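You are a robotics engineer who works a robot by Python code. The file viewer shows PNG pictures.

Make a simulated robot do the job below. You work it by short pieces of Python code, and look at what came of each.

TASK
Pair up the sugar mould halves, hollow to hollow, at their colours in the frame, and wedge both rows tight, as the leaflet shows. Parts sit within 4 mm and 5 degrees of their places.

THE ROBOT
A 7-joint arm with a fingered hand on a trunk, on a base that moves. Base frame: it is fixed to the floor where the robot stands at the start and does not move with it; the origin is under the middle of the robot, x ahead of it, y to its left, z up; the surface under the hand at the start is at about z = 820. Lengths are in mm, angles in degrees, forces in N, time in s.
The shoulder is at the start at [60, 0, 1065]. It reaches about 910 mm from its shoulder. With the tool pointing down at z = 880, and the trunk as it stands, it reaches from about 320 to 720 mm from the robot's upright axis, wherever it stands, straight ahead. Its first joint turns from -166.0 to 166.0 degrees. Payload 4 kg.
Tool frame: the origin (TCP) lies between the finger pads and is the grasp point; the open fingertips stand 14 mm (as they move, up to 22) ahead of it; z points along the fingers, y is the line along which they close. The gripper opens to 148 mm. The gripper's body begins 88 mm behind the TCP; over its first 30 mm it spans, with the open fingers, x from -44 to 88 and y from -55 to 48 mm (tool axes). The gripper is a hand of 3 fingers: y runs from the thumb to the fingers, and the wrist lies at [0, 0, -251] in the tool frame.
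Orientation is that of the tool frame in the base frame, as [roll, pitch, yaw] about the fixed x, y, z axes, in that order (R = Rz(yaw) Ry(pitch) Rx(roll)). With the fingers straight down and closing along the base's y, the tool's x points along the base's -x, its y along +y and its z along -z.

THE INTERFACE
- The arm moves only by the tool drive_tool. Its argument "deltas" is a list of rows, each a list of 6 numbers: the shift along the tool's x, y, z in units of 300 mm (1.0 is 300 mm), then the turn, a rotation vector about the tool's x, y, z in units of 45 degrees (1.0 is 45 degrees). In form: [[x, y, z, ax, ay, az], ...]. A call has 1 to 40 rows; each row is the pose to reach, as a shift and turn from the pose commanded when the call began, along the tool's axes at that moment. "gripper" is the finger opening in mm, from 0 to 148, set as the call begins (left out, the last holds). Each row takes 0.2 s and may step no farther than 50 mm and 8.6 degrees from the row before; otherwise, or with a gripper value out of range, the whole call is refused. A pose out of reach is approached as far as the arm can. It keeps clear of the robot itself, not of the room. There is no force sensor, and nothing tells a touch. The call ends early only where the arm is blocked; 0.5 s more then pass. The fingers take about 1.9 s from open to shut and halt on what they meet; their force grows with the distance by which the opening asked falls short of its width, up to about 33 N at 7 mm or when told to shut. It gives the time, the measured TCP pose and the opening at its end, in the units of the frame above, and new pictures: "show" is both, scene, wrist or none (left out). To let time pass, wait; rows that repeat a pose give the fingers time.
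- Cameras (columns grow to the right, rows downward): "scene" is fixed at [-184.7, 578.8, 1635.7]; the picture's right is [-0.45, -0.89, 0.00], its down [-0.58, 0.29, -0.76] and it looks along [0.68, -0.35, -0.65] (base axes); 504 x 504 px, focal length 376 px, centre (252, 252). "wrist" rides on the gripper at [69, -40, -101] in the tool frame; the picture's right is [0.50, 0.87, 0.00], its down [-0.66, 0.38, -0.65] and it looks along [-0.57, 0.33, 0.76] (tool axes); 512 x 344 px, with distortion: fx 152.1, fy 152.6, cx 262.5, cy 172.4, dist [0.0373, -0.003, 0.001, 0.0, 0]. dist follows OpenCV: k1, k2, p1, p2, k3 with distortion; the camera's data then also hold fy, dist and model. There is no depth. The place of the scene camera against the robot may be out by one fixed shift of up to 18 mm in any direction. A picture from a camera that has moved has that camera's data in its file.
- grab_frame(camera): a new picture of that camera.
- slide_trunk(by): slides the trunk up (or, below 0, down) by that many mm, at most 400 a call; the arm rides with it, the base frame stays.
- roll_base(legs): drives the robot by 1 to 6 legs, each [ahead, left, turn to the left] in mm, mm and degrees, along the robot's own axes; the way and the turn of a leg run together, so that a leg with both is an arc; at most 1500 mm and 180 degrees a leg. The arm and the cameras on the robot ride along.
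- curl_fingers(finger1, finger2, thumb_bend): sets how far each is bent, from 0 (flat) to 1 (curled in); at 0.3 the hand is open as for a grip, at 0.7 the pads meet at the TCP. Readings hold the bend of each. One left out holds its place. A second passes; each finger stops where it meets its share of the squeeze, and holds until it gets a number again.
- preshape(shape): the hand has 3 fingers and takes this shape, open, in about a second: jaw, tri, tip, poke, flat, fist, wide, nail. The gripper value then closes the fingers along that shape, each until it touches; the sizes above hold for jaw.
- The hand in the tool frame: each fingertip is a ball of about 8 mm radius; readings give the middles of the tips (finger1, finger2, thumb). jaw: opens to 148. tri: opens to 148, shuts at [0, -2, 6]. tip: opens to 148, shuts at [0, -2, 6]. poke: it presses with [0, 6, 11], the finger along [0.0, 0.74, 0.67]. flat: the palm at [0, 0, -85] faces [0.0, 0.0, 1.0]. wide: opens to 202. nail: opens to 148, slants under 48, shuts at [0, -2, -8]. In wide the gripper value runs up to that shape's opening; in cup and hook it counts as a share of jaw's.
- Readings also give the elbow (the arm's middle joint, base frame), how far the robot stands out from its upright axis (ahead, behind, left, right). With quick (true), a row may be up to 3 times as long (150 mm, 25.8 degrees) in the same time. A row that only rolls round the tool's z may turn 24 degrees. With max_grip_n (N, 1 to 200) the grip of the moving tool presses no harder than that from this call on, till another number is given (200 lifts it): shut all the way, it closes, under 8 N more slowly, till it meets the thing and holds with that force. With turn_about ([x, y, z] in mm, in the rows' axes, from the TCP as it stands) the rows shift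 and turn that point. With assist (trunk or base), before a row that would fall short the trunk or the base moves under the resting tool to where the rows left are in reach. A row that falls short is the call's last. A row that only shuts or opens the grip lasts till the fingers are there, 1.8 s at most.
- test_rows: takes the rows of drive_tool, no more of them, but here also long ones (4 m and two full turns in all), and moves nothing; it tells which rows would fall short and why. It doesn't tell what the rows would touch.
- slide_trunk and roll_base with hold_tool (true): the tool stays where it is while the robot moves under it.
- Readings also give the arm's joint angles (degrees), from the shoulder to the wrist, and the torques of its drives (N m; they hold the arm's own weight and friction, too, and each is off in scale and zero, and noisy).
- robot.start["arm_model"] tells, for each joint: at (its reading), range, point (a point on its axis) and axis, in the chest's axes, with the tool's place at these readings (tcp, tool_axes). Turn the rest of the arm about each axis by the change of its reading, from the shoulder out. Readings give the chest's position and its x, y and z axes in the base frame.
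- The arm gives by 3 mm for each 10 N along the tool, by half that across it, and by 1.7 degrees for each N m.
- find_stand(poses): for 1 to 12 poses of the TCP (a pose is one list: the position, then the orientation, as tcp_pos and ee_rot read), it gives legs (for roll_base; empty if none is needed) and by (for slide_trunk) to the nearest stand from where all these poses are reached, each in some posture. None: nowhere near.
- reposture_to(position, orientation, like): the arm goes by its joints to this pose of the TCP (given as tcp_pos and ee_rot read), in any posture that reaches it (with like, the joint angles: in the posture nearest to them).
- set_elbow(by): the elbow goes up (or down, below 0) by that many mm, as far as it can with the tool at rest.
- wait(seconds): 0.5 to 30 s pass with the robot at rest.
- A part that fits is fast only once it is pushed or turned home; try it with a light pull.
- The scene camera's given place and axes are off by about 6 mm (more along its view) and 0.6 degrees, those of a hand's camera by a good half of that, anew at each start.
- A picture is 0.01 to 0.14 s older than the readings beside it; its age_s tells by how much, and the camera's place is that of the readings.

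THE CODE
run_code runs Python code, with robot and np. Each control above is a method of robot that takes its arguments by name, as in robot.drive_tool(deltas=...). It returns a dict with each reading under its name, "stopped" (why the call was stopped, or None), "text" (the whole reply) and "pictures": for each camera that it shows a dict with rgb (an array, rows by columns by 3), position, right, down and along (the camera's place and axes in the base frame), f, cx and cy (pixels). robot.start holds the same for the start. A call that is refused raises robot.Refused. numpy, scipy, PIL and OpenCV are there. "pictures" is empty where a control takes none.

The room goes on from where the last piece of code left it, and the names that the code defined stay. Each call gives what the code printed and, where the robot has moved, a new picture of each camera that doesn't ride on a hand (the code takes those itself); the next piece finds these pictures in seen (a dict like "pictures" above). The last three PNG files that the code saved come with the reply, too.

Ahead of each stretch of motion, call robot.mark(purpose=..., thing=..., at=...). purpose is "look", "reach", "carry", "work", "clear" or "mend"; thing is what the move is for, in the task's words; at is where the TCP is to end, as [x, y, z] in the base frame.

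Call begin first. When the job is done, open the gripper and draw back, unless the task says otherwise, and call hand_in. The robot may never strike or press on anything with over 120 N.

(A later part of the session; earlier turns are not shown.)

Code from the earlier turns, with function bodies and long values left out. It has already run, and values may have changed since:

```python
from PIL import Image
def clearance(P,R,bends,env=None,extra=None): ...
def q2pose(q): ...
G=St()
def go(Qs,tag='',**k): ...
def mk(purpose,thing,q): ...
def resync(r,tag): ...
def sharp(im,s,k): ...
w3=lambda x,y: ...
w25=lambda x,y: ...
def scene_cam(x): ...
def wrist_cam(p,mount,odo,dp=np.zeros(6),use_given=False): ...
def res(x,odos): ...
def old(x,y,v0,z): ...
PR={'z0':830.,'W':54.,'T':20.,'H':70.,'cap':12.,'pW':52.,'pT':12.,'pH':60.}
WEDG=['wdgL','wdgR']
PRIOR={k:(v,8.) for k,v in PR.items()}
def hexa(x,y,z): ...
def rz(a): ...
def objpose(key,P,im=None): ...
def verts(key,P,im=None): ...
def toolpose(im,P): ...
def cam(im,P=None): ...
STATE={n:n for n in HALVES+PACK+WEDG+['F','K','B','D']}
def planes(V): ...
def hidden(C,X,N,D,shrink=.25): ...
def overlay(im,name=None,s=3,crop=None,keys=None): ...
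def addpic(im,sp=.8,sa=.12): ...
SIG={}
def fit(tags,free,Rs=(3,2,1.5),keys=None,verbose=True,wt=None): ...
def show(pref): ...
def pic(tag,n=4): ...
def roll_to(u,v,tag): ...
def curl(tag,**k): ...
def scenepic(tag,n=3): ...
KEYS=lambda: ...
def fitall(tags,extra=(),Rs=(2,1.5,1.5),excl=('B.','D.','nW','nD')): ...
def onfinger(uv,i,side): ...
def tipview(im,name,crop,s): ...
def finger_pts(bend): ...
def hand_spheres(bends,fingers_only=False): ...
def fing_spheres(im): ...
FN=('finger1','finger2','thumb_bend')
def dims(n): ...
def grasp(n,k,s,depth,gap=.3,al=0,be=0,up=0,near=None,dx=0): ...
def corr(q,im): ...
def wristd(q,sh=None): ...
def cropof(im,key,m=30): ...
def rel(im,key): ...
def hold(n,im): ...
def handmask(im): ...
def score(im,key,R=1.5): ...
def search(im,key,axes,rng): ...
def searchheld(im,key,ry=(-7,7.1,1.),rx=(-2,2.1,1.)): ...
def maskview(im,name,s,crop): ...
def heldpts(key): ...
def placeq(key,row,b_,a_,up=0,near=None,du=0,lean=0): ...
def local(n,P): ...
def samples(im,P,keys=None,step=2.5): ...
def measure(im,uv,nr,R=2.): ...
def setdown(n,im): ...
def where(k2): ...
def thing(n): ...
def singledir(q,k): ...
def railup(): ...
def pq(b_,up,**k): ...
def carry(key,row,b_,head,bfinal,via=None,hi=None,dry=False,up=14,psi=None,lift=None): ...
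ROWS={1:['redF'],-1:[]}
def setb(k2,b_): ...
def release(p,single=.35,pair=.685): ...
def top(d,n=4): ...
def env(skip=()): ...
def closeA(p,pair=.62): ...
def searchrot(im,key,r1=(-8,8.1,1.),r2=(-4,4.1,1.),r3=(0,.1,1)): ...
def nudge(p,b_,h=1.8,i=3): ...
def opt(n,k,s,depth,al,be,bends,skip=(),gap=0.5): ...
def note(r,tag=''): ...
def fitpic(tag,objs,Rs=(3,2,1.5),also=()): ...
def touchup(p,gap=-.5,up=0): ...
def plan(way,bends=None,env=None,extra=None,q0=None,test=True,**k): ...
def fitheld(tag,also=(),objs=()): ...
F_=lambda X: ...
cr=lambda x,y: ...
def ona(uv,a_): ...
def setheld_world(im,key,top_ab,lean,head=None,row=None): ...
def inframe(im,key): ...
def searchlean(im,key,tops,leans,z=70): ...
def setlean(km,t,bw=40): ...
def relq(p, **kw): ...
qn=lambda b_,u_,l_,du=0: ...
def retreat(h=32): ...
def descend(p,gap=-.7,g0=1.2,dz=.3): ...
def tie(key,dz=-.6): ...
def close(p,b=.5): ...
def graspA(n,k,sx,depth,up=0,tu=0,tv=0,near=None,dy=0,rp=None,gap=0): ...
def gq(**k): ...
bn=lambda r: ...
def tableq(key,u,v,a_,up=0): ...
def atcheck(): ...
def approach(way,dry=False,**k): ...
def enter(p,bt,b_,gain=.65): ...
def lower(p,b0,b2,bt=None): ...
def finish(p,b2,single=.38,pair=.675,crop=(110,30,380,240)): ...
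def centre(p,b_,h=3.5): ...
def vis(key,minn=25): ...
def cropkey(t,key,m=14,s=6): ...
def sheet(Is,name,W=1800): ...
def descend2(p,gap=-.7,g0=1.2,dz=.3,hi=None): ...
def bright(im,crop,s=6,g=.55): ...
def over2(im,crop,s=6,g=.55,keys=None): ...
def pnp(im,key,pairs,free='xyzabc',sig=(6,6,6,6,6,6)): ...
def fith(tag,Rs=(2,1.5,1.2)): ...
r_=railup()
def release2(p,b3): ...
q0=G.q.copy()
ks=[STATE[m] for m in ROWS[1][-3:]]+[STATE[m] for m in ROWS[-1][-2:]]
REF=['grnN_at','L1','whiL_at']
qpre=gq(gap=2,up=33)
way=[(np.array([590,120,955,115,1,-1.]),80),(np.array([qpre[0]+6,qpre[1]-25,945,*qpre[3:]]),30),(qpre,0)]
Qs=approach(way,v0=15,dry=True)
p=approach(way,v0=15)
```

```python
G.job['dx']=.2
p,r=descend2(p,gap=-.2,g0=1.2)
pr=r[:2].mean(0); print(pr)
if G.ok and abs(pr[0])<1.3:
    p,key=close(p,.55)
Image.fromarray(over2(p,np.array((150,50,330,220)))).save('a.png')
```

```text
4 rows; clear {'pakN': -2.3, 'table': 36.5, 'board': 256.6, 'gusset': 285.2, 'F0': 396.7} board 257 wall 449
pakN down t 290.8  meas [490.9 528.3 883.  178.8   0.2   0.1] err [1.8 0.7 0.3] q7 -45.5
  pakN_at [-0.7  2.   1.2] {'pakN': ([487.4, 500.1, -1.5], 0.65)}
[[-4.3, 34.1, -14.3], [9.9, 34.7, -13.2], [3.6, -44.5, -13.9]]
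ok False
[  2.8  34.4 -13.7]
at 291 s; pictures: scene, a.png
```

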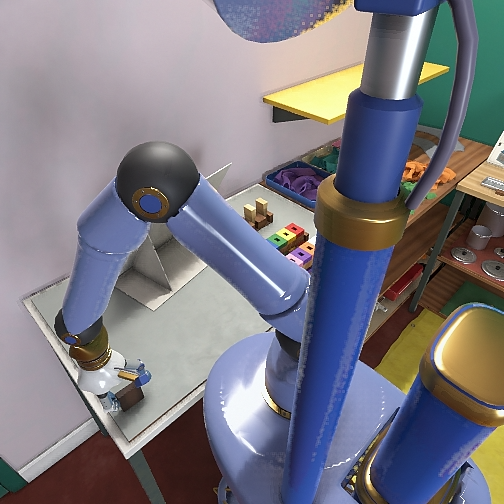

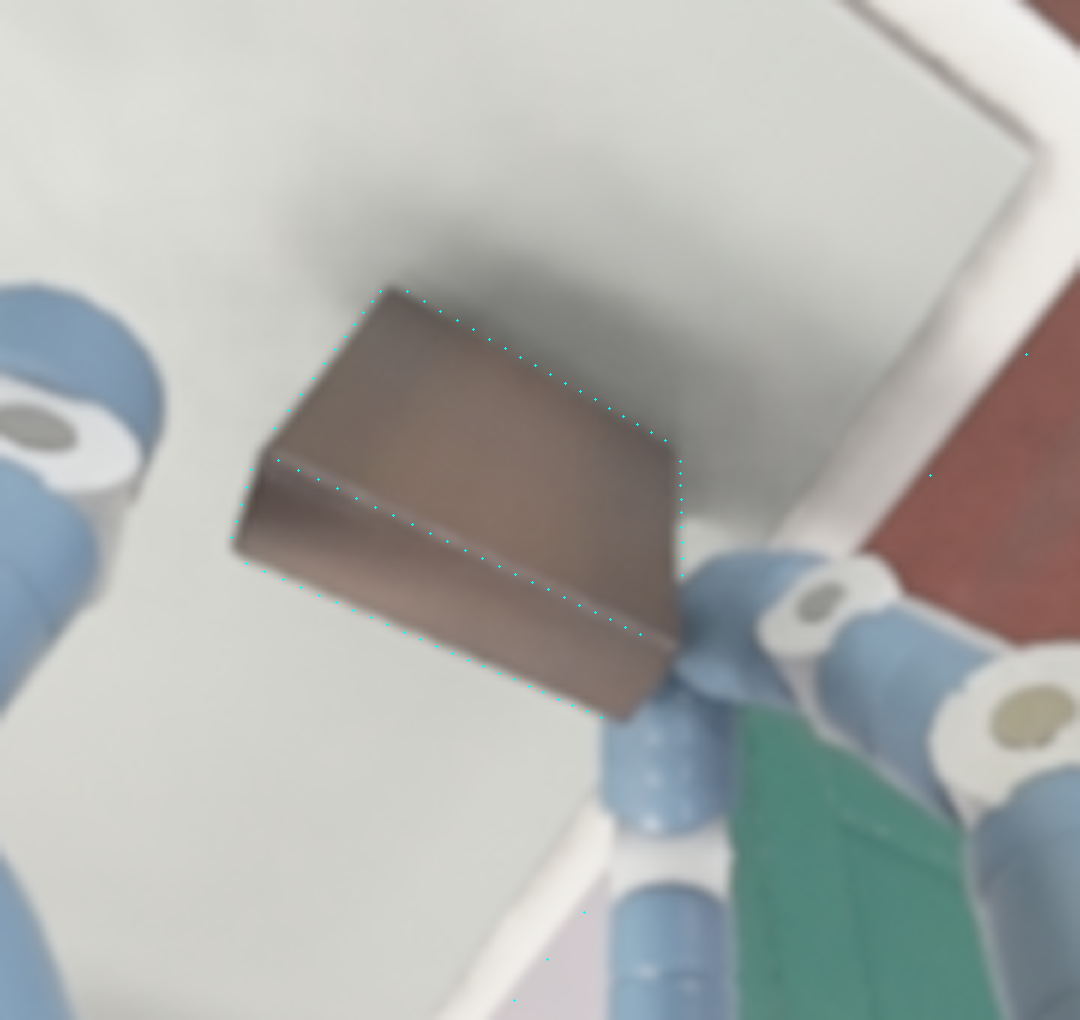

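```python
qt=corr(gq(gap=0,dx=0),p); d=qt-G.q; print(d); d[0]*=.55; d[1]*=.5; d[2]=0; d[3:]=0
go(np.array([G.q+d]),'touch-up'); p=pic('pakN_at'); fitpic('pakN_at',['pakN'],also=['pakN_pre']+REF); r=rel(p,'pakN'); print(r.round(1).tolist()); pr=r[:2].mean(0)
if abs(pr[0])<1.3: 
    p,key=close(p,.55)
Image.fromarray(over2(p,np.array((150,50,330,220)))).save('a.png')
```

```text
[-2.6 -0.5  0.3 -0.3 -0.2 -0.1]
touch-up t 291.1  meas [489.4 528.8 883.6 178.8   0.3   0.1] err [1.8 1.4 0.9] q7 -45.3
  pakN_at [-0.9  1.9  0.6] {'pakN': ([487.4, 500.1, -1.5], 0.67)}
[[-6.0, 34.4, -14.3], [8.2, 35.0, -13.1], [1.9, -44.1, -13.9]]
close t 292.3  meas [489.5 528.6 883.8 178.8   0.3   0.1] err [1.9 1.2 1.1] q7 -45.3
  bend [0.68, 0.69, 0.48] tips [[8.1, 7.0, 6.8], [-6.9, 7.4, 7.3], [-0.3, -55.5, 7.1]] open 48.4
search 0.42 (np.float64(5.0), np.float64(0.0))
  pakN_held [-0. -0.  0.] {'pakN@h': ([0.7, -25.0, -7.0, 0.6, 0.6, -0.8], 0.7)}
[[ -6.8  32.2 -13.5]
 [  8.2  32.5 -13.8]
 [  0.9 -30.3 -14.4]]
bottom [487.6 503.  830.7] lean [0.6 0.6]
at 292 s; pictures: scene, a.png
```

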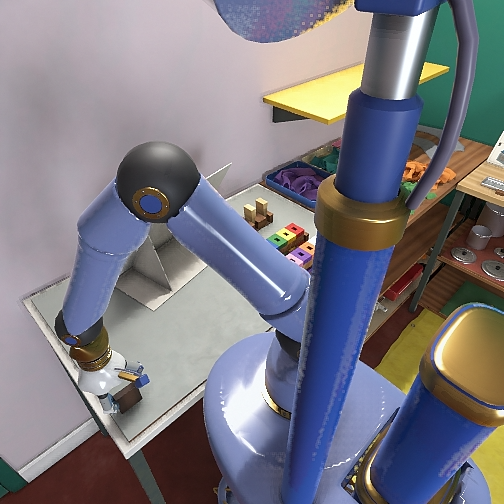

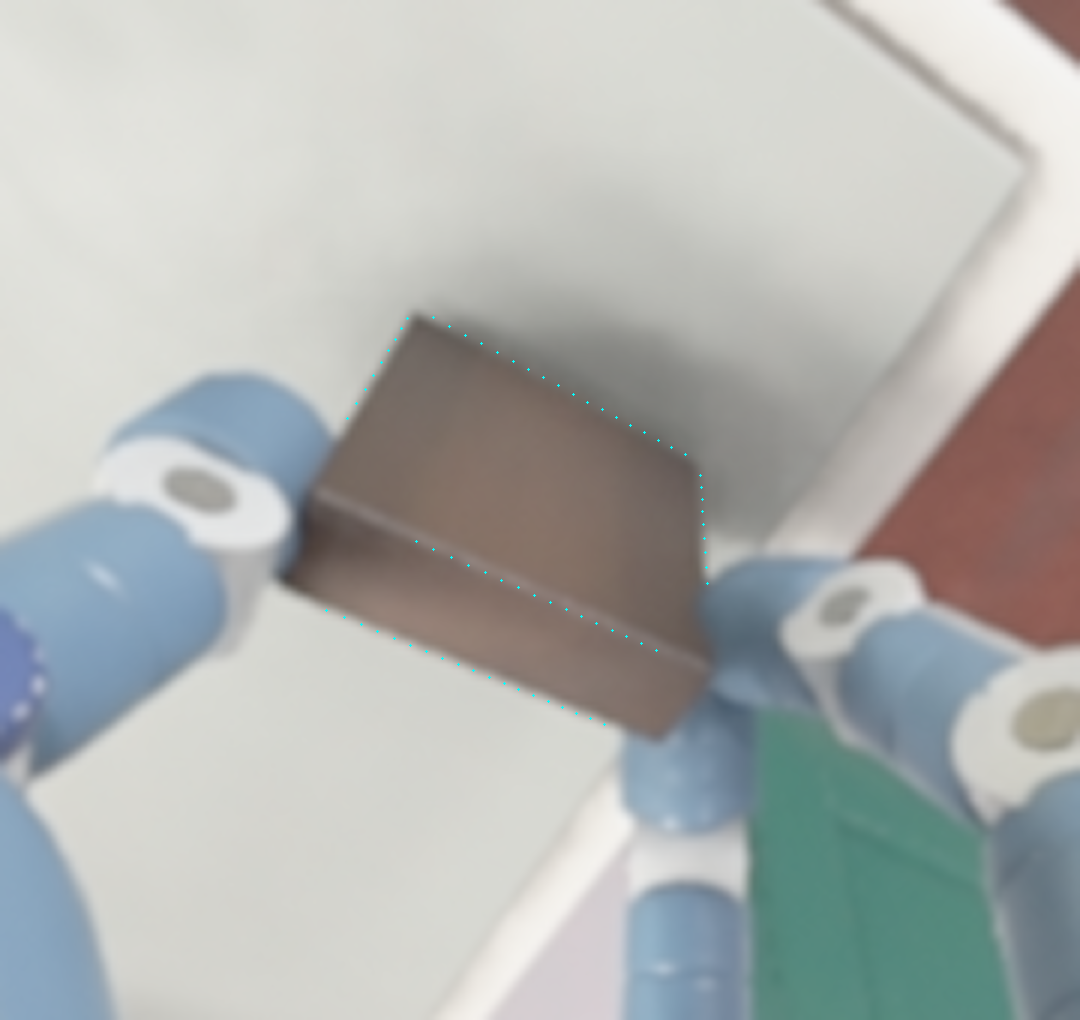

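```python
for c in 'xyzabc': PR['pakN_held:'+c]=PR['pakN_at:'+c]
PRIOR[key+'.z']=(PR[key+'.z']-.6,.4)
G.key,G.row,G.head=key,-1,-90
off=np.array([-1.,-1.5,-1.5,0,0,0]); qp=pq(176.5,railup()+14,near=90); q0=G.q.copy(); print(qp)
way=[(q0+[0,0,50,0,0,0],35),(np.array([500,400,968,160,0,0.]),80),(qp+off+[0,0,42,0,0,0],22),(qp+off,0)]
Qs=plan(way,env=env(),extra=heldpts(key),v0=8); print(Qs.round())
if min(v for k,v in G.worst.items() if k not in ('pakN','table'))>3:
    mk('carry','packer',pq(168,0,near=90)); go(Qs,'pakN carry'); p,bt=fith('pakN_over'); Image.fromarray(over2(p,np.array((150,50,330,220)))).save('a.png')
```

```text
[521.3  -9.6 938.8  89.6   0.7  -0.9]
17 rows; clear {'table': 2.3, 'F2': 2.5, 'pnkL': 7.2, 'F3': 12.5, 'F8': 12.7} board 167 wall 419
[[488. 527. 893. 179.   0.   0.]
 [488. 526. 910. 179.   0.   0.]
 [489. 512. 933. 177.   0.   0.]
 [493. 472. 948. 171.   0.   0.]
 [497. 430. 958. 164.   0.   0.]
 [500. 387. 965. 157.   0.  -0.]
 [503. 343. 969. 150.   0.  -0.]
 [505. 299. 971. 143.   0.  -0.]
 [507. 255. 972. 135.   0.  -0.]
 [509. 212. 973. 128.   0.  -0.]
 [511. 168. 974. 120.   0.  -0.]
 [514. 124. 976. 113.   0.  -1.]
 [516.  80. 977. 105.   1.  -1.]
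 [518.  36. 978.  98.   1.  -1.]
 [520.  -3. 975.  91.   1.  -1.]
 [520. -11. 952.  90.   1.  -1.]
 [520. -11. 937.  90.   1.  -1.]]
at 292 s; pictures: scene
```

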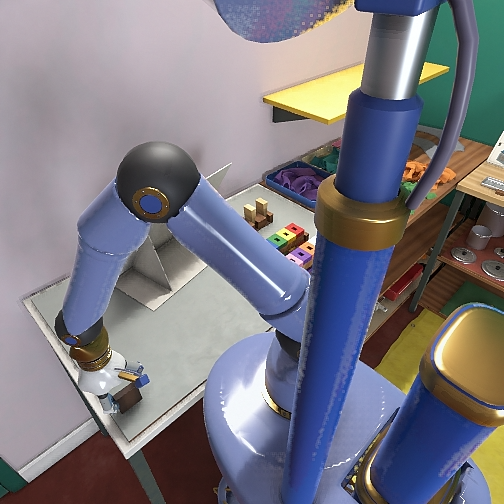

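```python
mk('carry','packer',pq(168,0,near=90)); go(Qs,'pakN carry'); p,bt=fith('pakN_over'); print(G.r['fingertips']); Image.fromarray(over2(p,np.array((150,50,330,220)))).save('a.png')
```

```text
pakN carry t 296.1  meas [520.3  -8.6 938.3  89.5   0.7  -0.7] err [-0.   2.4  1. ] q7 -61.7
  pakN_over [ 1.3 -0.2 -0.2] {'pakN@h': ([0.6, -24.6, -7.4, 0.8, 0.9, -0.6], 0.62)}
[0.69, 0.69, 0.47] 48.0
pakN@h bottom [  0.2 177.1  41.6] top [  0.5 176.7 101.6] heading -90.4 lean -0.3
[[7.8, 6.0, 4.9], [-5.6, 7.2, 5.3], [-0.3, -55.5, 7.1]]
at 296 s; pictures: scene, a.png
```

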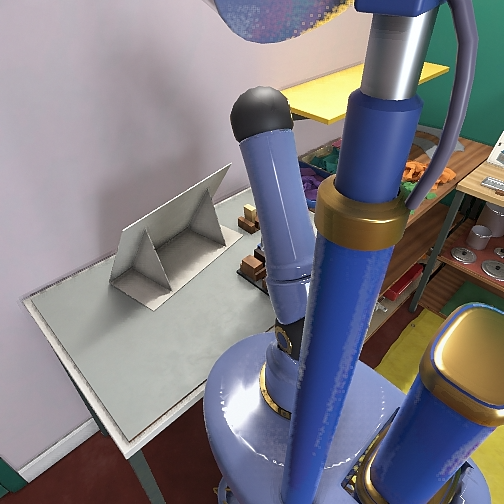

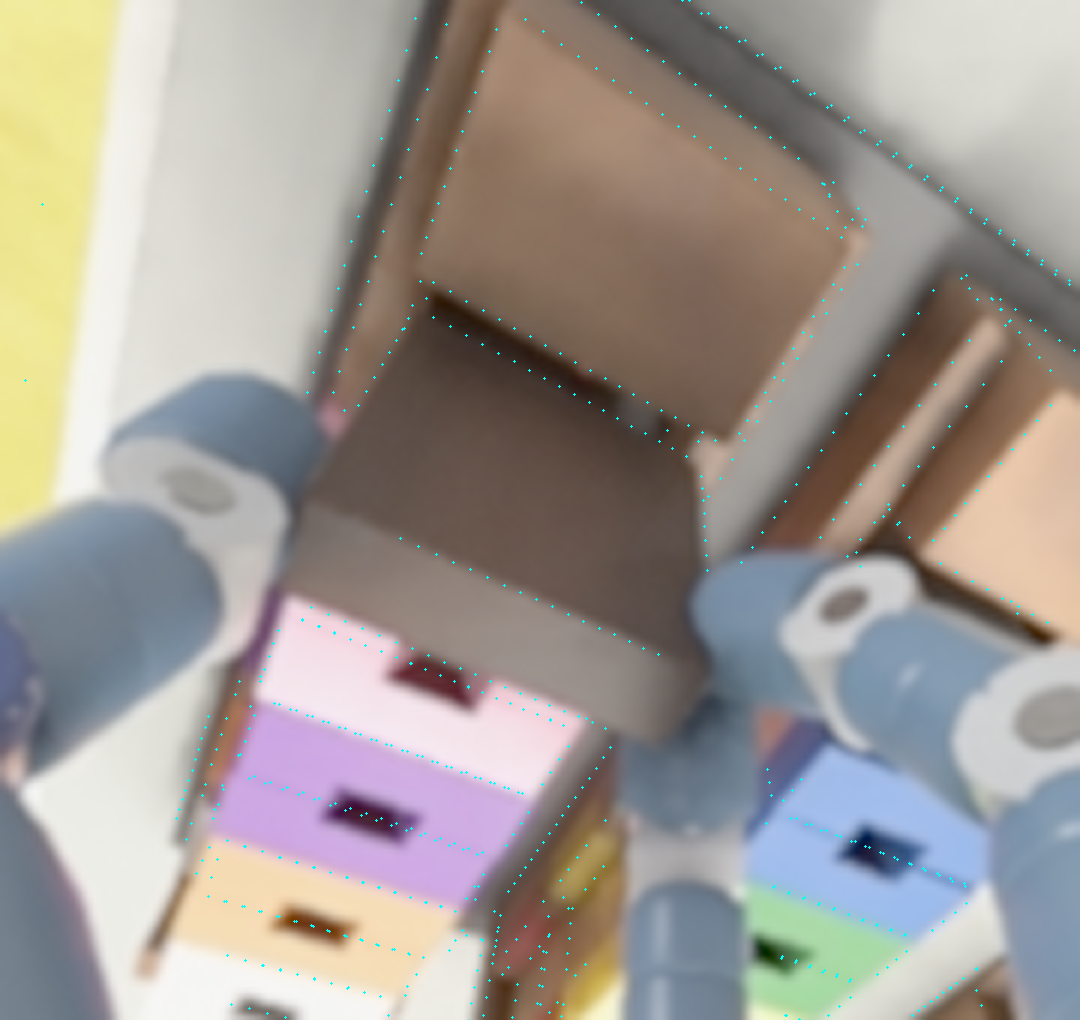

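```python
for c in 'xyzabc': PRIOR[key+'.'+c]=(PR[key+'.'+c],.7 if c!='z' else .3)
q1=corr(pq(176.3,railup()+8,du=.2),p); q2=corr(pq(176,railup()+3,du=.2),p)
go(np.array([q1,q2]),'pakN centre'); p,bt=fith('pakN_over2',Rs=(1.5,1.2))
assert G.sc>.35
du=bt[0]*.35 if abs(bt[0])>.5 else bt[0]
go(np.array([corr(pq(176,r_+1.5,du=du),p),corr(pq(176,r_-1,du=du),p),corr(pq(175.7,r_-6,du=du),p)]),'pakN enter'); p,bt=fith('pakN_in',Rs=(1.5,1.2))
Image.fromarray(over2(p,np.array((150,50,330,220)))).save('a.png')
```

```text
pakN centre t 297.0  meas [519.9 -10.4 928.7  90.1   1.1  -1.1] err [-0.1  1.3  2. ] q7 -63.4
  pakN_over2 [ 0.9  0.  -1.6] {'pakN@h': ([0.5, -24.5, -7.3, 0.8, 0.7, -0.6], 0.63)}
[0.69, 0.69, 0.47] 48.0
pakN@h bottom [  0.1 174.9  30.4] top [ -0.  175.   90.4] heading -89.7 lean 0.2
pakN enter t 297.8  meas [520.8 -10.6 919.8  89.5   1.1  -1.1] err [0.7 0.5 1.7] q7 -63.5
  pakN_in [ 0.7  0.7 -0.7] {'pakN@h': ([0.5, -24.5, -7.3, 0.9, 0.9, -0.6], 0.79)}
[0.69, 0.69, 0.47] 48.0
pakN@h bottom [  1.  175.7  22.4] top [  0.9 175.8  82.4] heading -90.3 lean 0.0
at 298 s; pictures: scene, a.png
```

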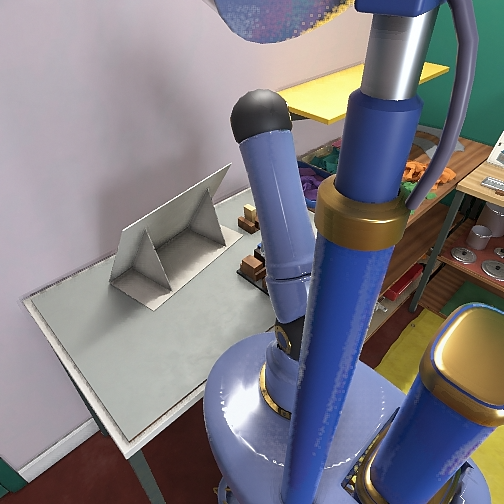

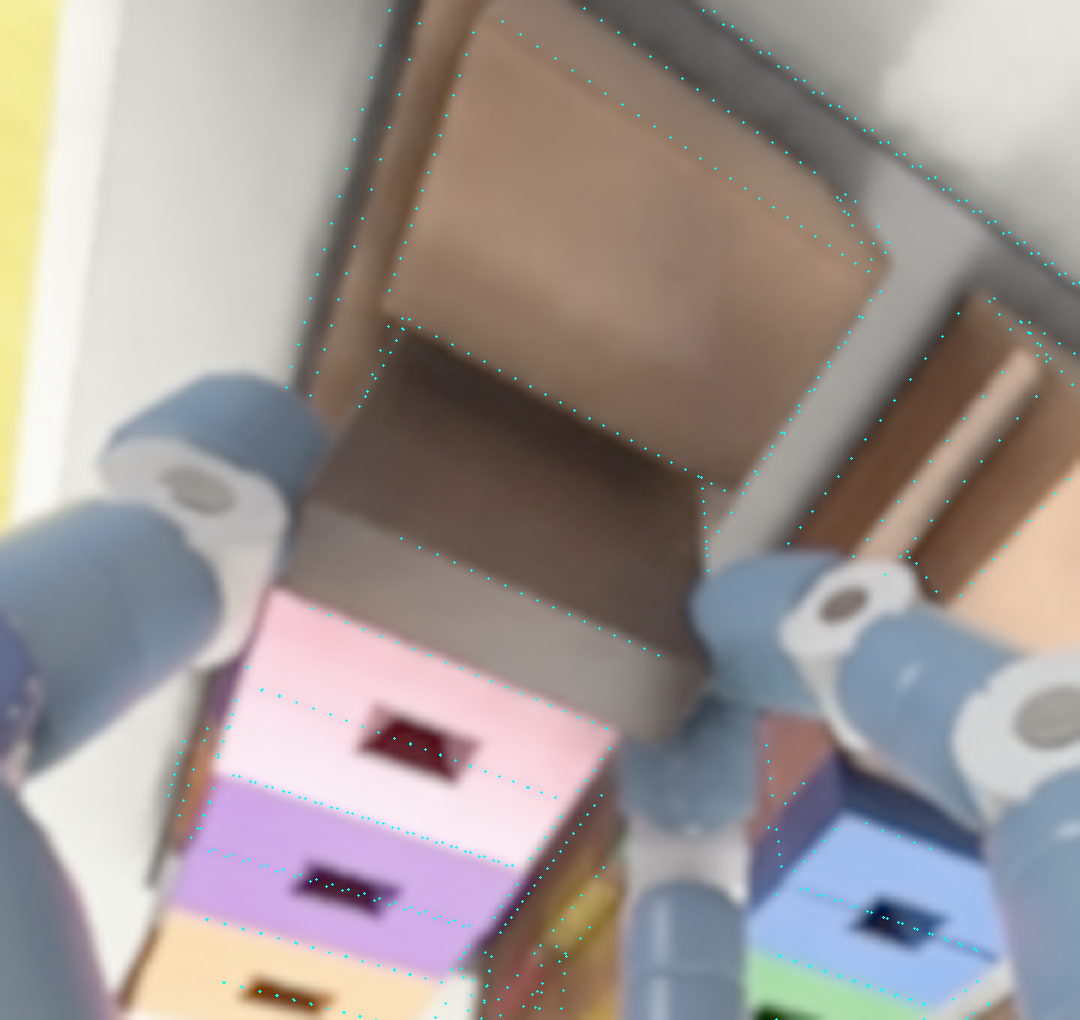

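```python
pts=[(174.5,15),(173,8),(171,4),(168.8,2.5),(168.3,.2)]
go(np.array([corr(pq(b_,u_,du=.9),p) for b_,u_ in pts]),'pakN lower'); p,bt=fith('pakN_down',Rs=(1.5,1.2)); print(G.r['fingertips'])
Image.fromarray(over2(p,np.array((150,50,330,220)))).save('a.png')
```

```text
pakN lower t 299.1  meas [520.9 -16.5 897.   90.    0.7  -0.7] err [0.8 1.9 1.2] q7 -67.2
  pakN_down [ 1.5  0.1 -0.1] {'pakN@h': ([0.8, -24.5, -7.3, 0.8, 1.5, -0.5], 0.57)}
[0.69, 0.69, 0.47] 48.0
pakN@h bottom [  1.3 170.    0.3] top [  1.5 169.   60.3] heading -89.9 lean -0.9
[[7.8, 6.0, 4.9], [-5.6, 7.2, 5.3], [-0.3, -55.5, 7.1]]
at 299 s; pictures: scene, a.png
```

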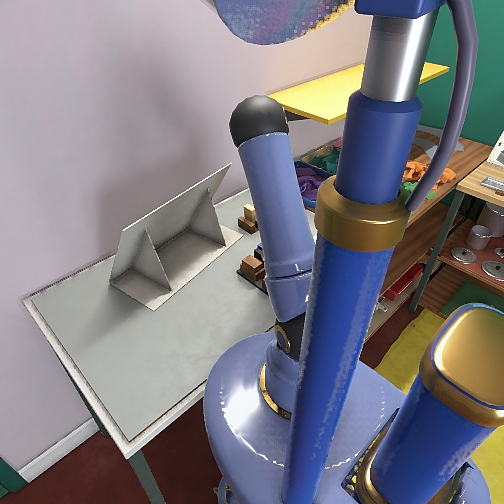

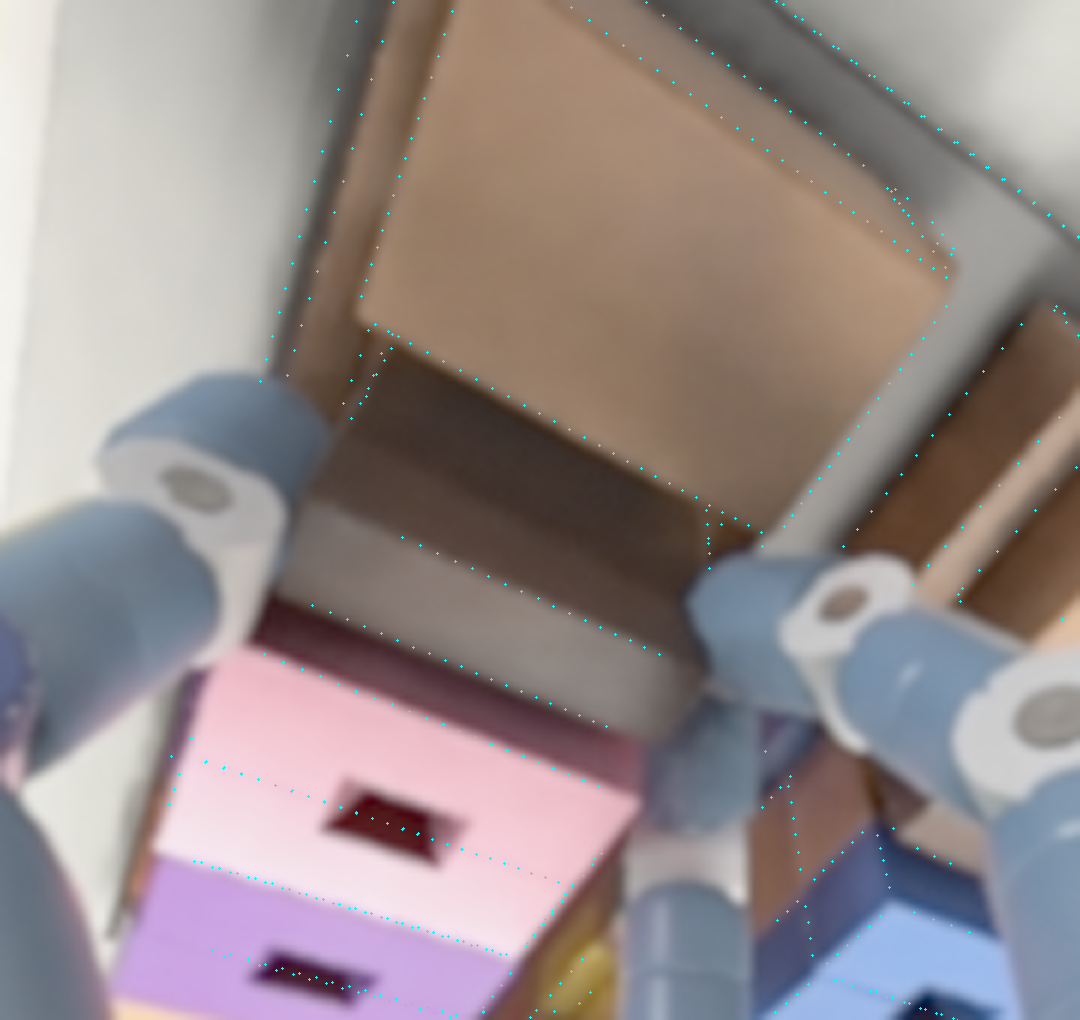

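```python
p=release2(p,(.675,.675,.36))
Image.fromarray(over2(p,np.array((130,50,330,220)))).save('a.png')
tags=['redN_at','yelR_pre','oraR_pre','oraR_at','purR_pre','purR_at','yelR_over','yelR_down','whiL_over','whiL_down','whiN_down','R0','R1']
sheet([cropkey(t,k,m=22,s=4) for t,k in [('redN_at','wdgR'),('yelR_pre','wdgR'),('oraR_pre','wdgR'),('oraR_at','wdgR'),('purR_pre','wdgR'),('yelR_down','wdgL'),('whiL_down','wdgL')]],'b.png')
```

```text
open t 300.2  meas [521.2 -16.6 896.8  89.9   0.7  -0.9] err [1.  1.8 1. ] q7 -67.2
  bend [0.67, 0.67, 0.37] tips [[11.9, 6.1, 6.1], [-10.5, 6.9, 5.9], [0.1, -74.0, 5.7]] open 67.5
fit {'pakN_rel': (879, 0.24)}
{'whiL': [-0.8, 10.0, 90.0], 'whiN': [-0.7, 29.9, -90.2], 'oraR': [-0.6, 50.0, 89.8], 'oraL': [2.7, 70.0, -90.1], 'purR': [-0.6, 90.0, 89.8], 'purL': [0.1, 110.9, -89.9], 'pnkR': [-0.8, 130.5, 90.1], 'pnkL': [-0.8, 150.4, -90.0], 'pakN': [0.2, 170.5, -87.8]} [[-8.1, 32.7, -13.0], [14.3, 32.6, -12.5], [0.4, -47.8, -13.4]]
at 300 s; pictures: scene, a.png, b.png
```

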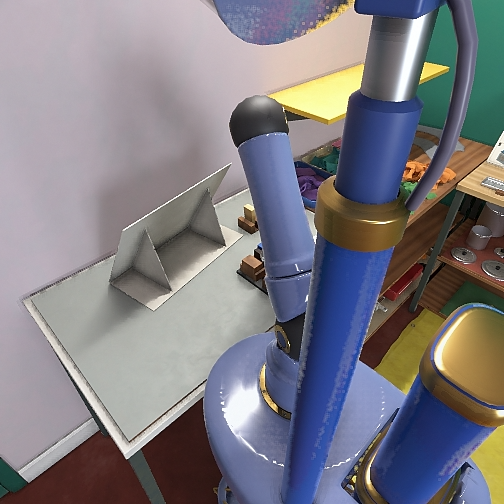

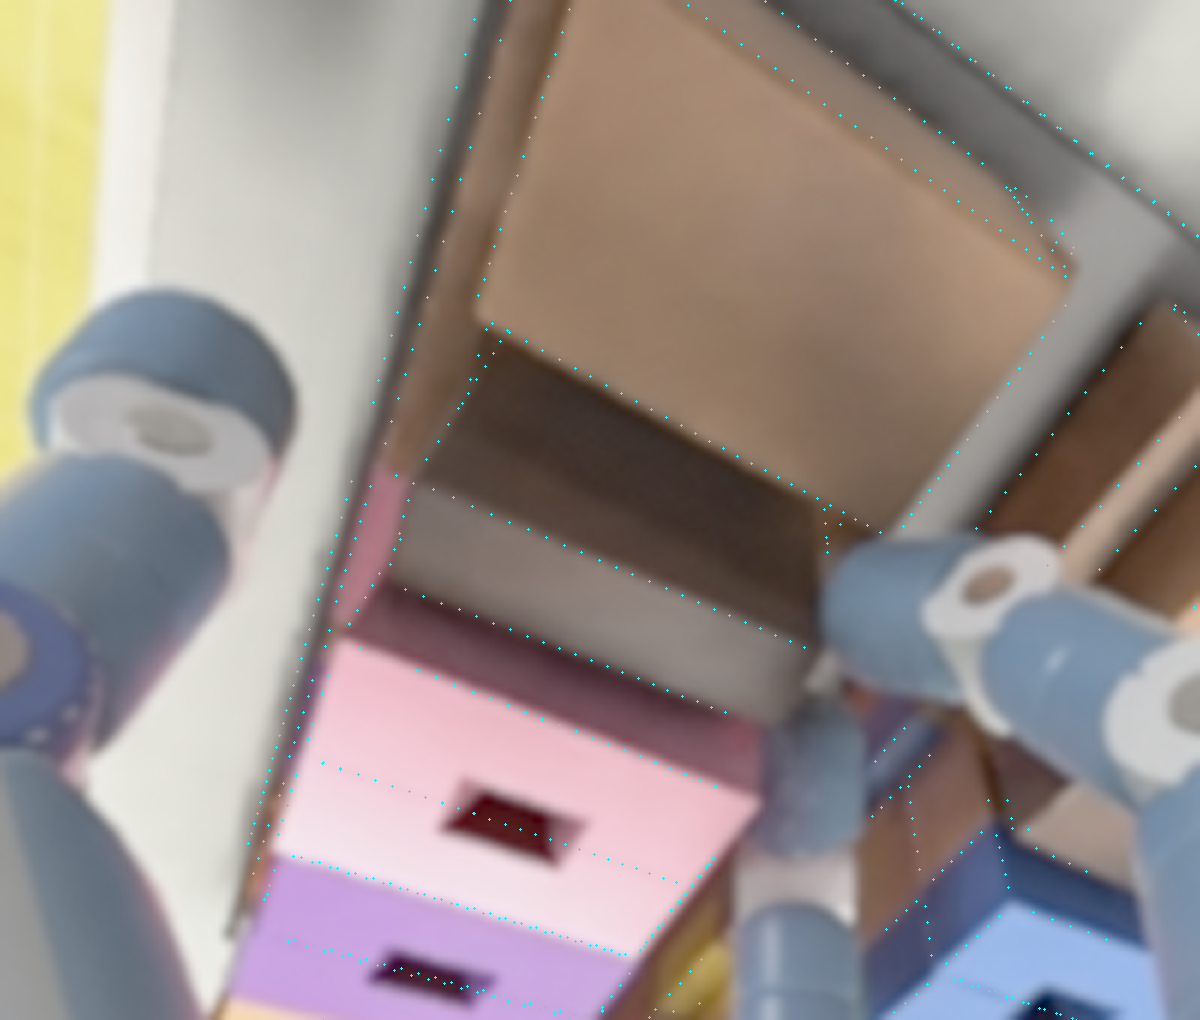

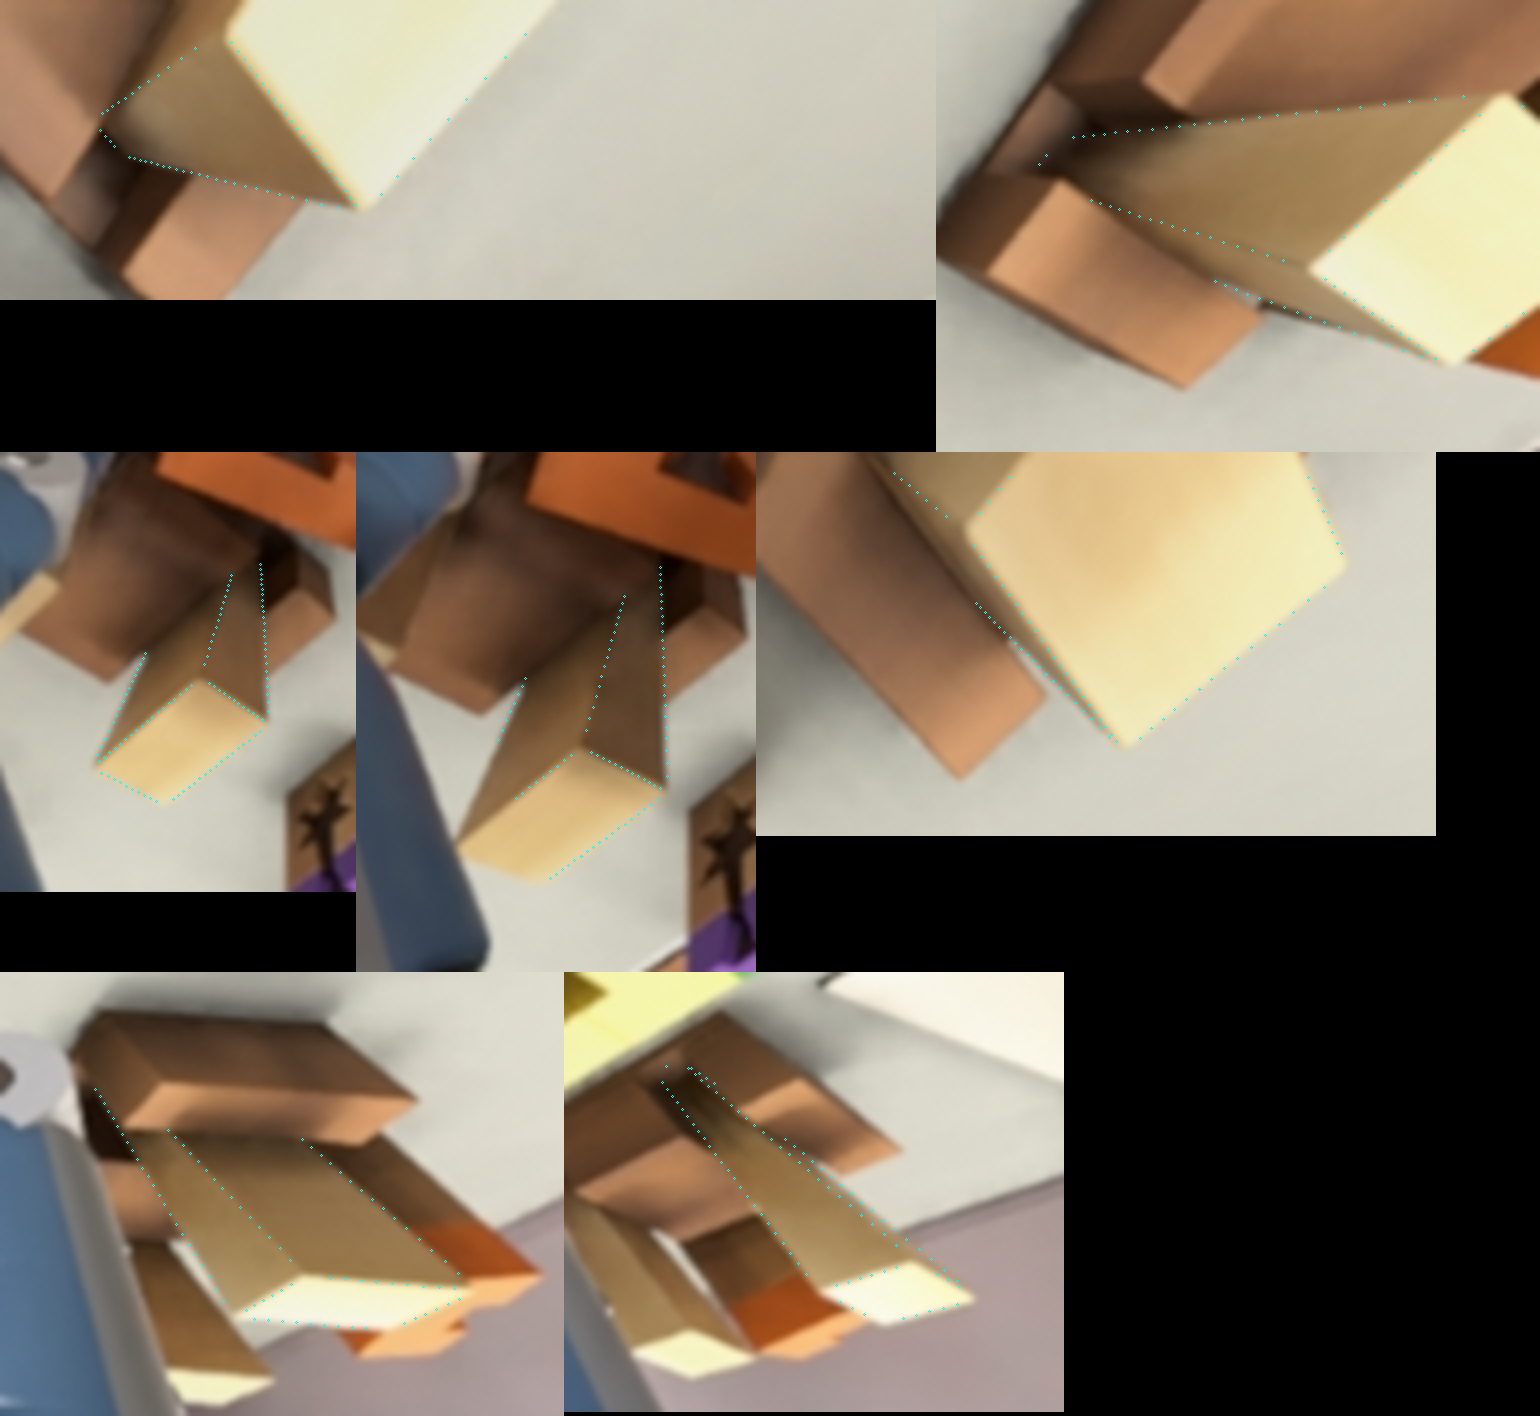

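```python
tags=['redN_at','redN_pre','yelR_pre','oraR_pre','oraR_at','purR_pre','purR_at','yelR_over','yelR_down','whiL_over','whiL_down','whiN_down','preL','yelL_over']
print({k:PRIOR[k] for k in ('wW','wH','wT1','wT0','wS','wZ','F.b0','F.b1')})
PR['wZ']=5.; PRIOR['wZ']=(5.,1.5); PR['wH']=80.6; PRIOR['wH']=(80.6,3); PR['wT0']=9.5; PRIOR['wT0']=(9.5,3)
fr=['wW','wH','wT1','wT0','wS','wZ']+[n+'.'+c for n in WEDG for c in 'uva']+[k for k in PR if k.startswith('K.')]
fit(tags,fr,Rs=(2,1.5,1.2),keys={'wdgL','wdgR','K'})
print({k:(round(float(PR[k]),2),round(float(SIG[k]),2)) for k in fr})
for n in WEDG:
  for al,be in [(0,0),(0,5),(0,9),(-4,5),(-4,9),(-7,5)]:
    q=grasp(n,2,1,9,gap=.5,al=al,be=be,near=90); up=q+[0,0,45,0,0,0]
    print(n,al,be,q.round(),[wristd(q,(213,v_,1136)) for v_ in (0,-100)],top(clearance(*q2pose(q),[.69,.69,.42],env([n])),3),top(clearance(*q2pose(up),[.69,.69,.42],env([n])),1))
```

```text
{'wW': (42.0, 8.0), 'wH': (84.0, 8.0), 'wT1': (24.0, 8.0), 'wT0': (8.0, 8.0), 'wS': (0.0, 8.0), 'wZ': (4.0, 8.0), 'F.b0': (183.0, 8.0), 'F.b1': (193.0, 8.0)}
fit {'redN_at': (119, 0.46), 'redN_pre': (111, 0.33), 'yelR_pre': (158, 0.18), 'oraR_pre': (167, 0.2), 'oraR_at': (121, 0.2), 'purR_pre': (112, 0.21), 'purR_at': (173, 0.16), 'yelR_over': (158, 0.17), 'yelR_down': (151, 0.15), 'whiL_over': (110, 0.21), 'whiL_down': (127, 0.2), 'whiN_down': (108, 0.24), 'preL': (201, 0.54), 'yelL_over': (170, 0.18)}
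{'wW': (39.47, 0.1), 'wH': (83.11, 0.62), 'wT1': (22.19, 0.08), 'wT0': (8.61, 0.24), 'wS': (-0.24, 0.12), 'wZ': (2.36, 0.62), 'wdgL.u': (773.94, 0.15), 'wdgL.v': (-144.17, 0.11), 'wdgL.a': (89.52, 0.27), 'wdgR.u': (773.36, 0.05), 'wdgR.v': (-201.11, 0.04), 'wdgR.a': (89.37, 0.1), 'K.u': (773.61, 0.11), 'K.v': (-172.23, 3.02), 'K.a': (-0.4, 0.1), 'K.D': (69.59, 0.2), 'K.H': (35.75, 0.16), 'K.b0': (-55.49, 3.03), 'K.b1': (-37.08, 3.03), 'K.b2': (-20.45, 3.03), 'K.b3': (19.59, 3.04), 'K.b4': (36.67, 3.03), 'K.b5': (54.51, 3.03)}
wdgL 0 0 [ 798. -144.  914.   90.    0.    0.] [603.3, 587.5] {'board': 11.9, 'wdgR': 22.3, 'gusset': 30.6} {'board': 8.1}
wdgL 0 5 [ 798. -145.  914.   90.    0.    5.] [608.9, 589.4] {'wdgR': 20.3, 'board': 26.6, 'K1': 32.0} {'board': 16.3}
wdgL 0 9 [ 798. -145.  914.   90.    0.    9.] [613.7, 591.4] {'wdgR': 18.3, 'K1': 31.4, 'board': 33.6} {'board': 22.3}
wdgL -4 5 [ 798. -145.  914.   89.    4.    5.] [591.6, 571.5] {'wdgR': 19.5, 'K2': 29.2, 'board': 29.3} {'board': 18.9}
wdgL -4 9 [ 798. -145.  914.   89.    4.    9.] [596.6, 573.6] {'wdgR': 17.4, 'K2': 29.1, 'K1': 29.5} {'board': 25.4}
wdgL -7 5 [ 797. -145.  914.   89.    7.    5.] [578.6, 558.2] {'wdgR': 18.9, 'K2': 25.9, 'K1': 26.2} {'board': 19.8}
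wdgR 0 0 [ 797. -201.  914.   89.    0.    0.] [618.9, 593.9] {'wdgL': 22.2, 'K0': 32.7, 'K1': 32.7} {'board': 40.5}
wdgR 0 5 [ 797. -202.  914.   89.    0.    5.] [626.3, 597.9] {'wdgL': 23.8, 'K0': 32.0, 'K1': 33.5} {'wdgL': 44.8}
wdgR 0 9 [ 797. -202.  914.   89.    0.    9.] [632.6, 601.5] {'wdgL': 24.7, 'K0': 31.4, 'K1': 33.6} {'wdgL': 45.7}
wdgR -4 5 [ 797. -202.  914.   89.    4.    5.] [609.5, 580.3] {'wdgL': 23.5, 'K1': 29.1, 'K0': 29.3} {'wdgL': 45.0}
wdgR -4 9 [ 797. -202.  914.   89.    4.    9.] [615.9, 584.0] {'wdgL': 24.5, 'K1': 29.1, 'K0': 29.4} {'wdgL': 45.8}
wdgR -7 5 [ 797. -202.  914.   89.    7.    5.] [596.9, 567.1] {'wdgL': 23.2, 'K1': 25.8, 'K0': 26.1} {'wdgL': 45.0}
at 300 s; pictures: none, as the robot has not moved
```

```python
G.job=dict(n='wdgR',k=2,s=1,depth=10,al=-1,be=3,dx=0,near=90)
q0=G.q.copy()
Qs=plan([(q0+[4,0,1,0,0,0],2),(q0+[4.5,0,55,0,0,0],20),(np.array([575,-5,975,90,1,1.]),0)],env=env(),v0=5,v1=20); go(Qs,'up')
p=pic('B_up'); p['state'].pop('D')
mk('reach','wedge',gq()); r=roll_to(153,40,'roll M3'); print(G.q)
ks=[STATE[m] for m in ROWS[1][-3:]]+[STATE[m] for m in ROWS[-1][-3:]]
fit(['B_up'],['B_up:'+c for c in 'xyzabc']+[k_+'.'+c for k_ in ks for c in 'uva'],Rs=(3,2.5,1.5,1.2),keys=set(STATE.values())-{'B','D'})
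print({k_:where(k_).round(1).tolist() for k_ in ks})
Image.fromarray(over2(p,np.array((60,0,400,260)),s=4)).save('a.png')
```

```text
6 rows; clear {'pakN': -1.0, 'pnkL': -0.5, 'F2': -0.3, 'pnkR': 3.5, 'F8': 11.8} board 154 wall 365
up t 302.0  meas [574.3  -2.4 979.1  89.8   0.8   0.9] err [-0.7  2.6  4.1] q7 -55.1
roll M3 t 304.1  meas [ 577.7 -225.9  978.2   90.2    1.     0.9] err [0. 0. 0.] q7 -55.2
base [154.6  34.4] 17.2
chest [ 154.7   34.4 1136.7]
[ 577.7 -225.9  978.2   90.2    1.     0.9]
fit {'B_up': (1169, 0.32)}
{'bluR@f': [1.1, 131.2, 89.5], 'bluL@f': [-0.0, 150.5, -89.4], 'pakF@f': [0.2, 170.0, -90.9], 'pnkR@f': [-0.8, 130.7, 90.5], 'pnkL@f': [-0.7, 151.2, -90.1], 'pakN@f': [2.1, 171.0, -89.0]}
at 304 s; pictures: scene, a.png
```

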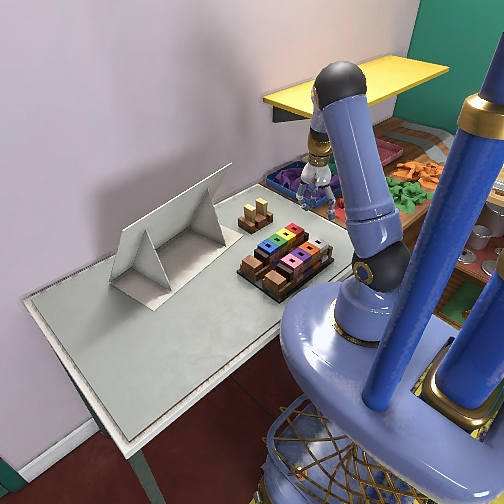

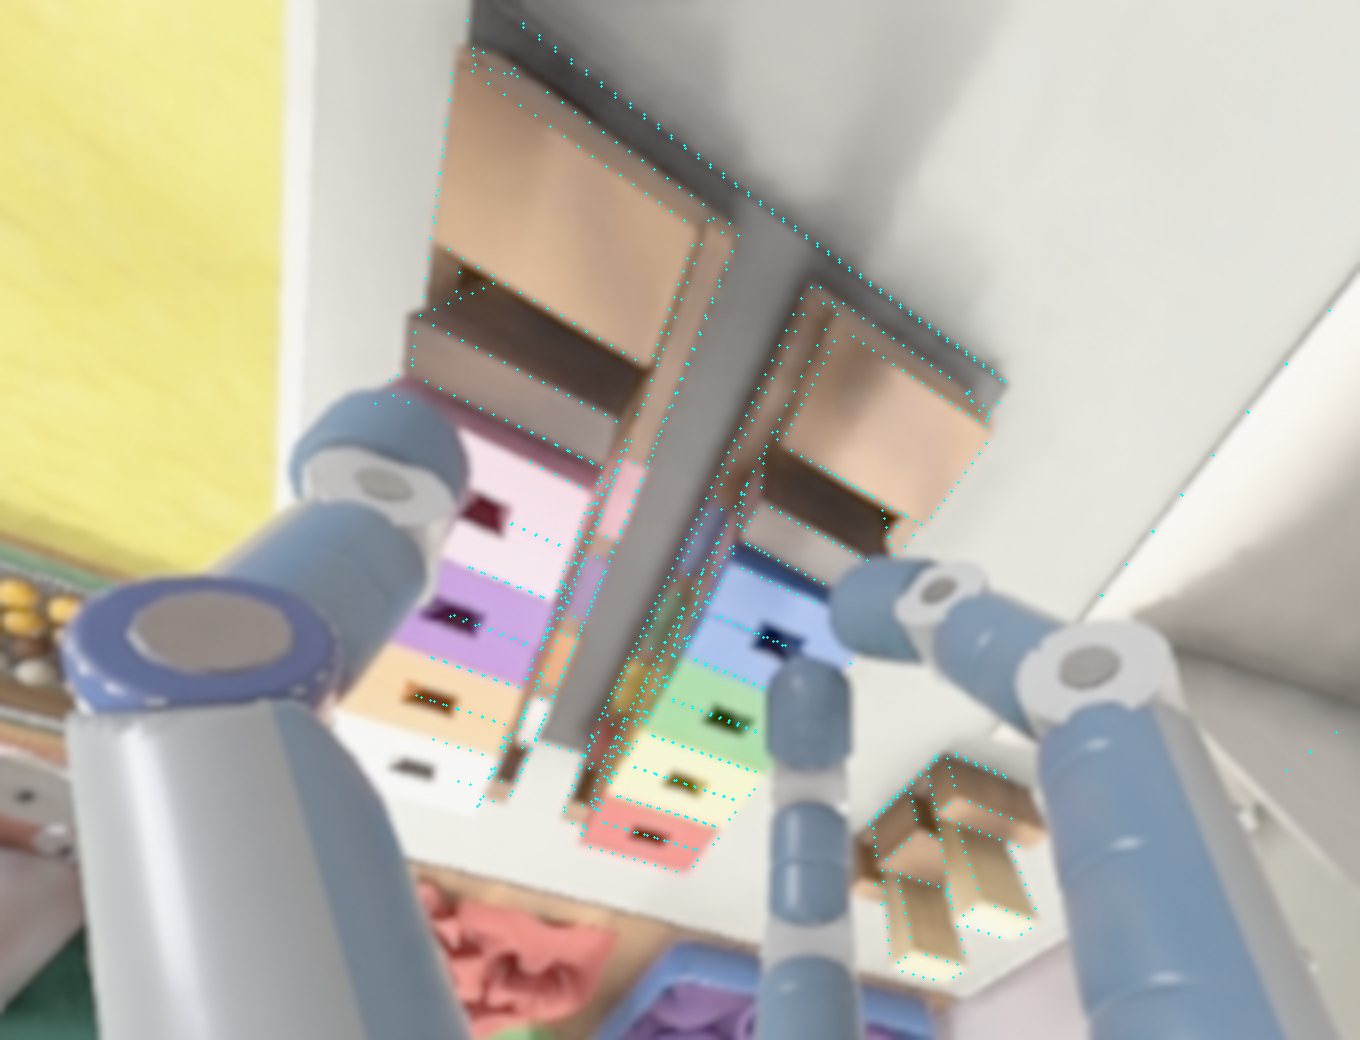

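```python
REF=['oraR_pre','purR_pre','yelR_pre','yelR_down']
qpre=gq(gap=3,up=30); print(qpre,wristd(qpre),wristd(gq()))
way=[(np.array([qpre[0]-20,qpre[1]-2,968,*qpre[3:]]),30),(qpre,0)]
Qs=approach(way,v0=15,dry=True); print(Qs.round())
p=approach(way,v0=15); overlay(p,'a.png',3)
```

```text
[ 799.9 -201.7  943.3   89.3    1.     3. ] 634.5 630.1
7 rows; clear {'wdgR': 15.8, 'wdgL': 32.5, 'board': 49.4, 'redF': 51.5, 'whiL': 60.8} board 49 wall 140
[[ 597. -224.  977.   90.    1.    1.]
 [ 631. -220.  975.   90.    1.    1.]
 [ 677. -215.  973.   90.    1.    2.]
 [ 722. -210.  971.   90.    1.    2.]
 [ 765. -205.  967.   89.    1.    3.]
 [ 789. -203.  955.   89.    1.    3.]
 [ 800. -202.  943.   89.    1.    3.]]
7 rows; clear {'wdgR': 15.8, 'wdgL': 32.5, 'board': 49.4, 'redF': 51.5, 'whiL': 60.8} board 49 wall 140
wdgR pre t 306.1  meas [ 798.3 -199.3  941.2   89.2    0.9    2.9] err [-1.5  2.4 -2.1] q7 -32.9
  wdgR_pre [1.1 0.2 0.1] {'wdgR': ([773.3, -201.1, 89.3], 0.56)}
[[14.3, -32.3, 18.5], [-9.3, -33.3, 17.4], [2.5, 48.7, 16.6]]
at 306 s; pictures: scene, a.png
```

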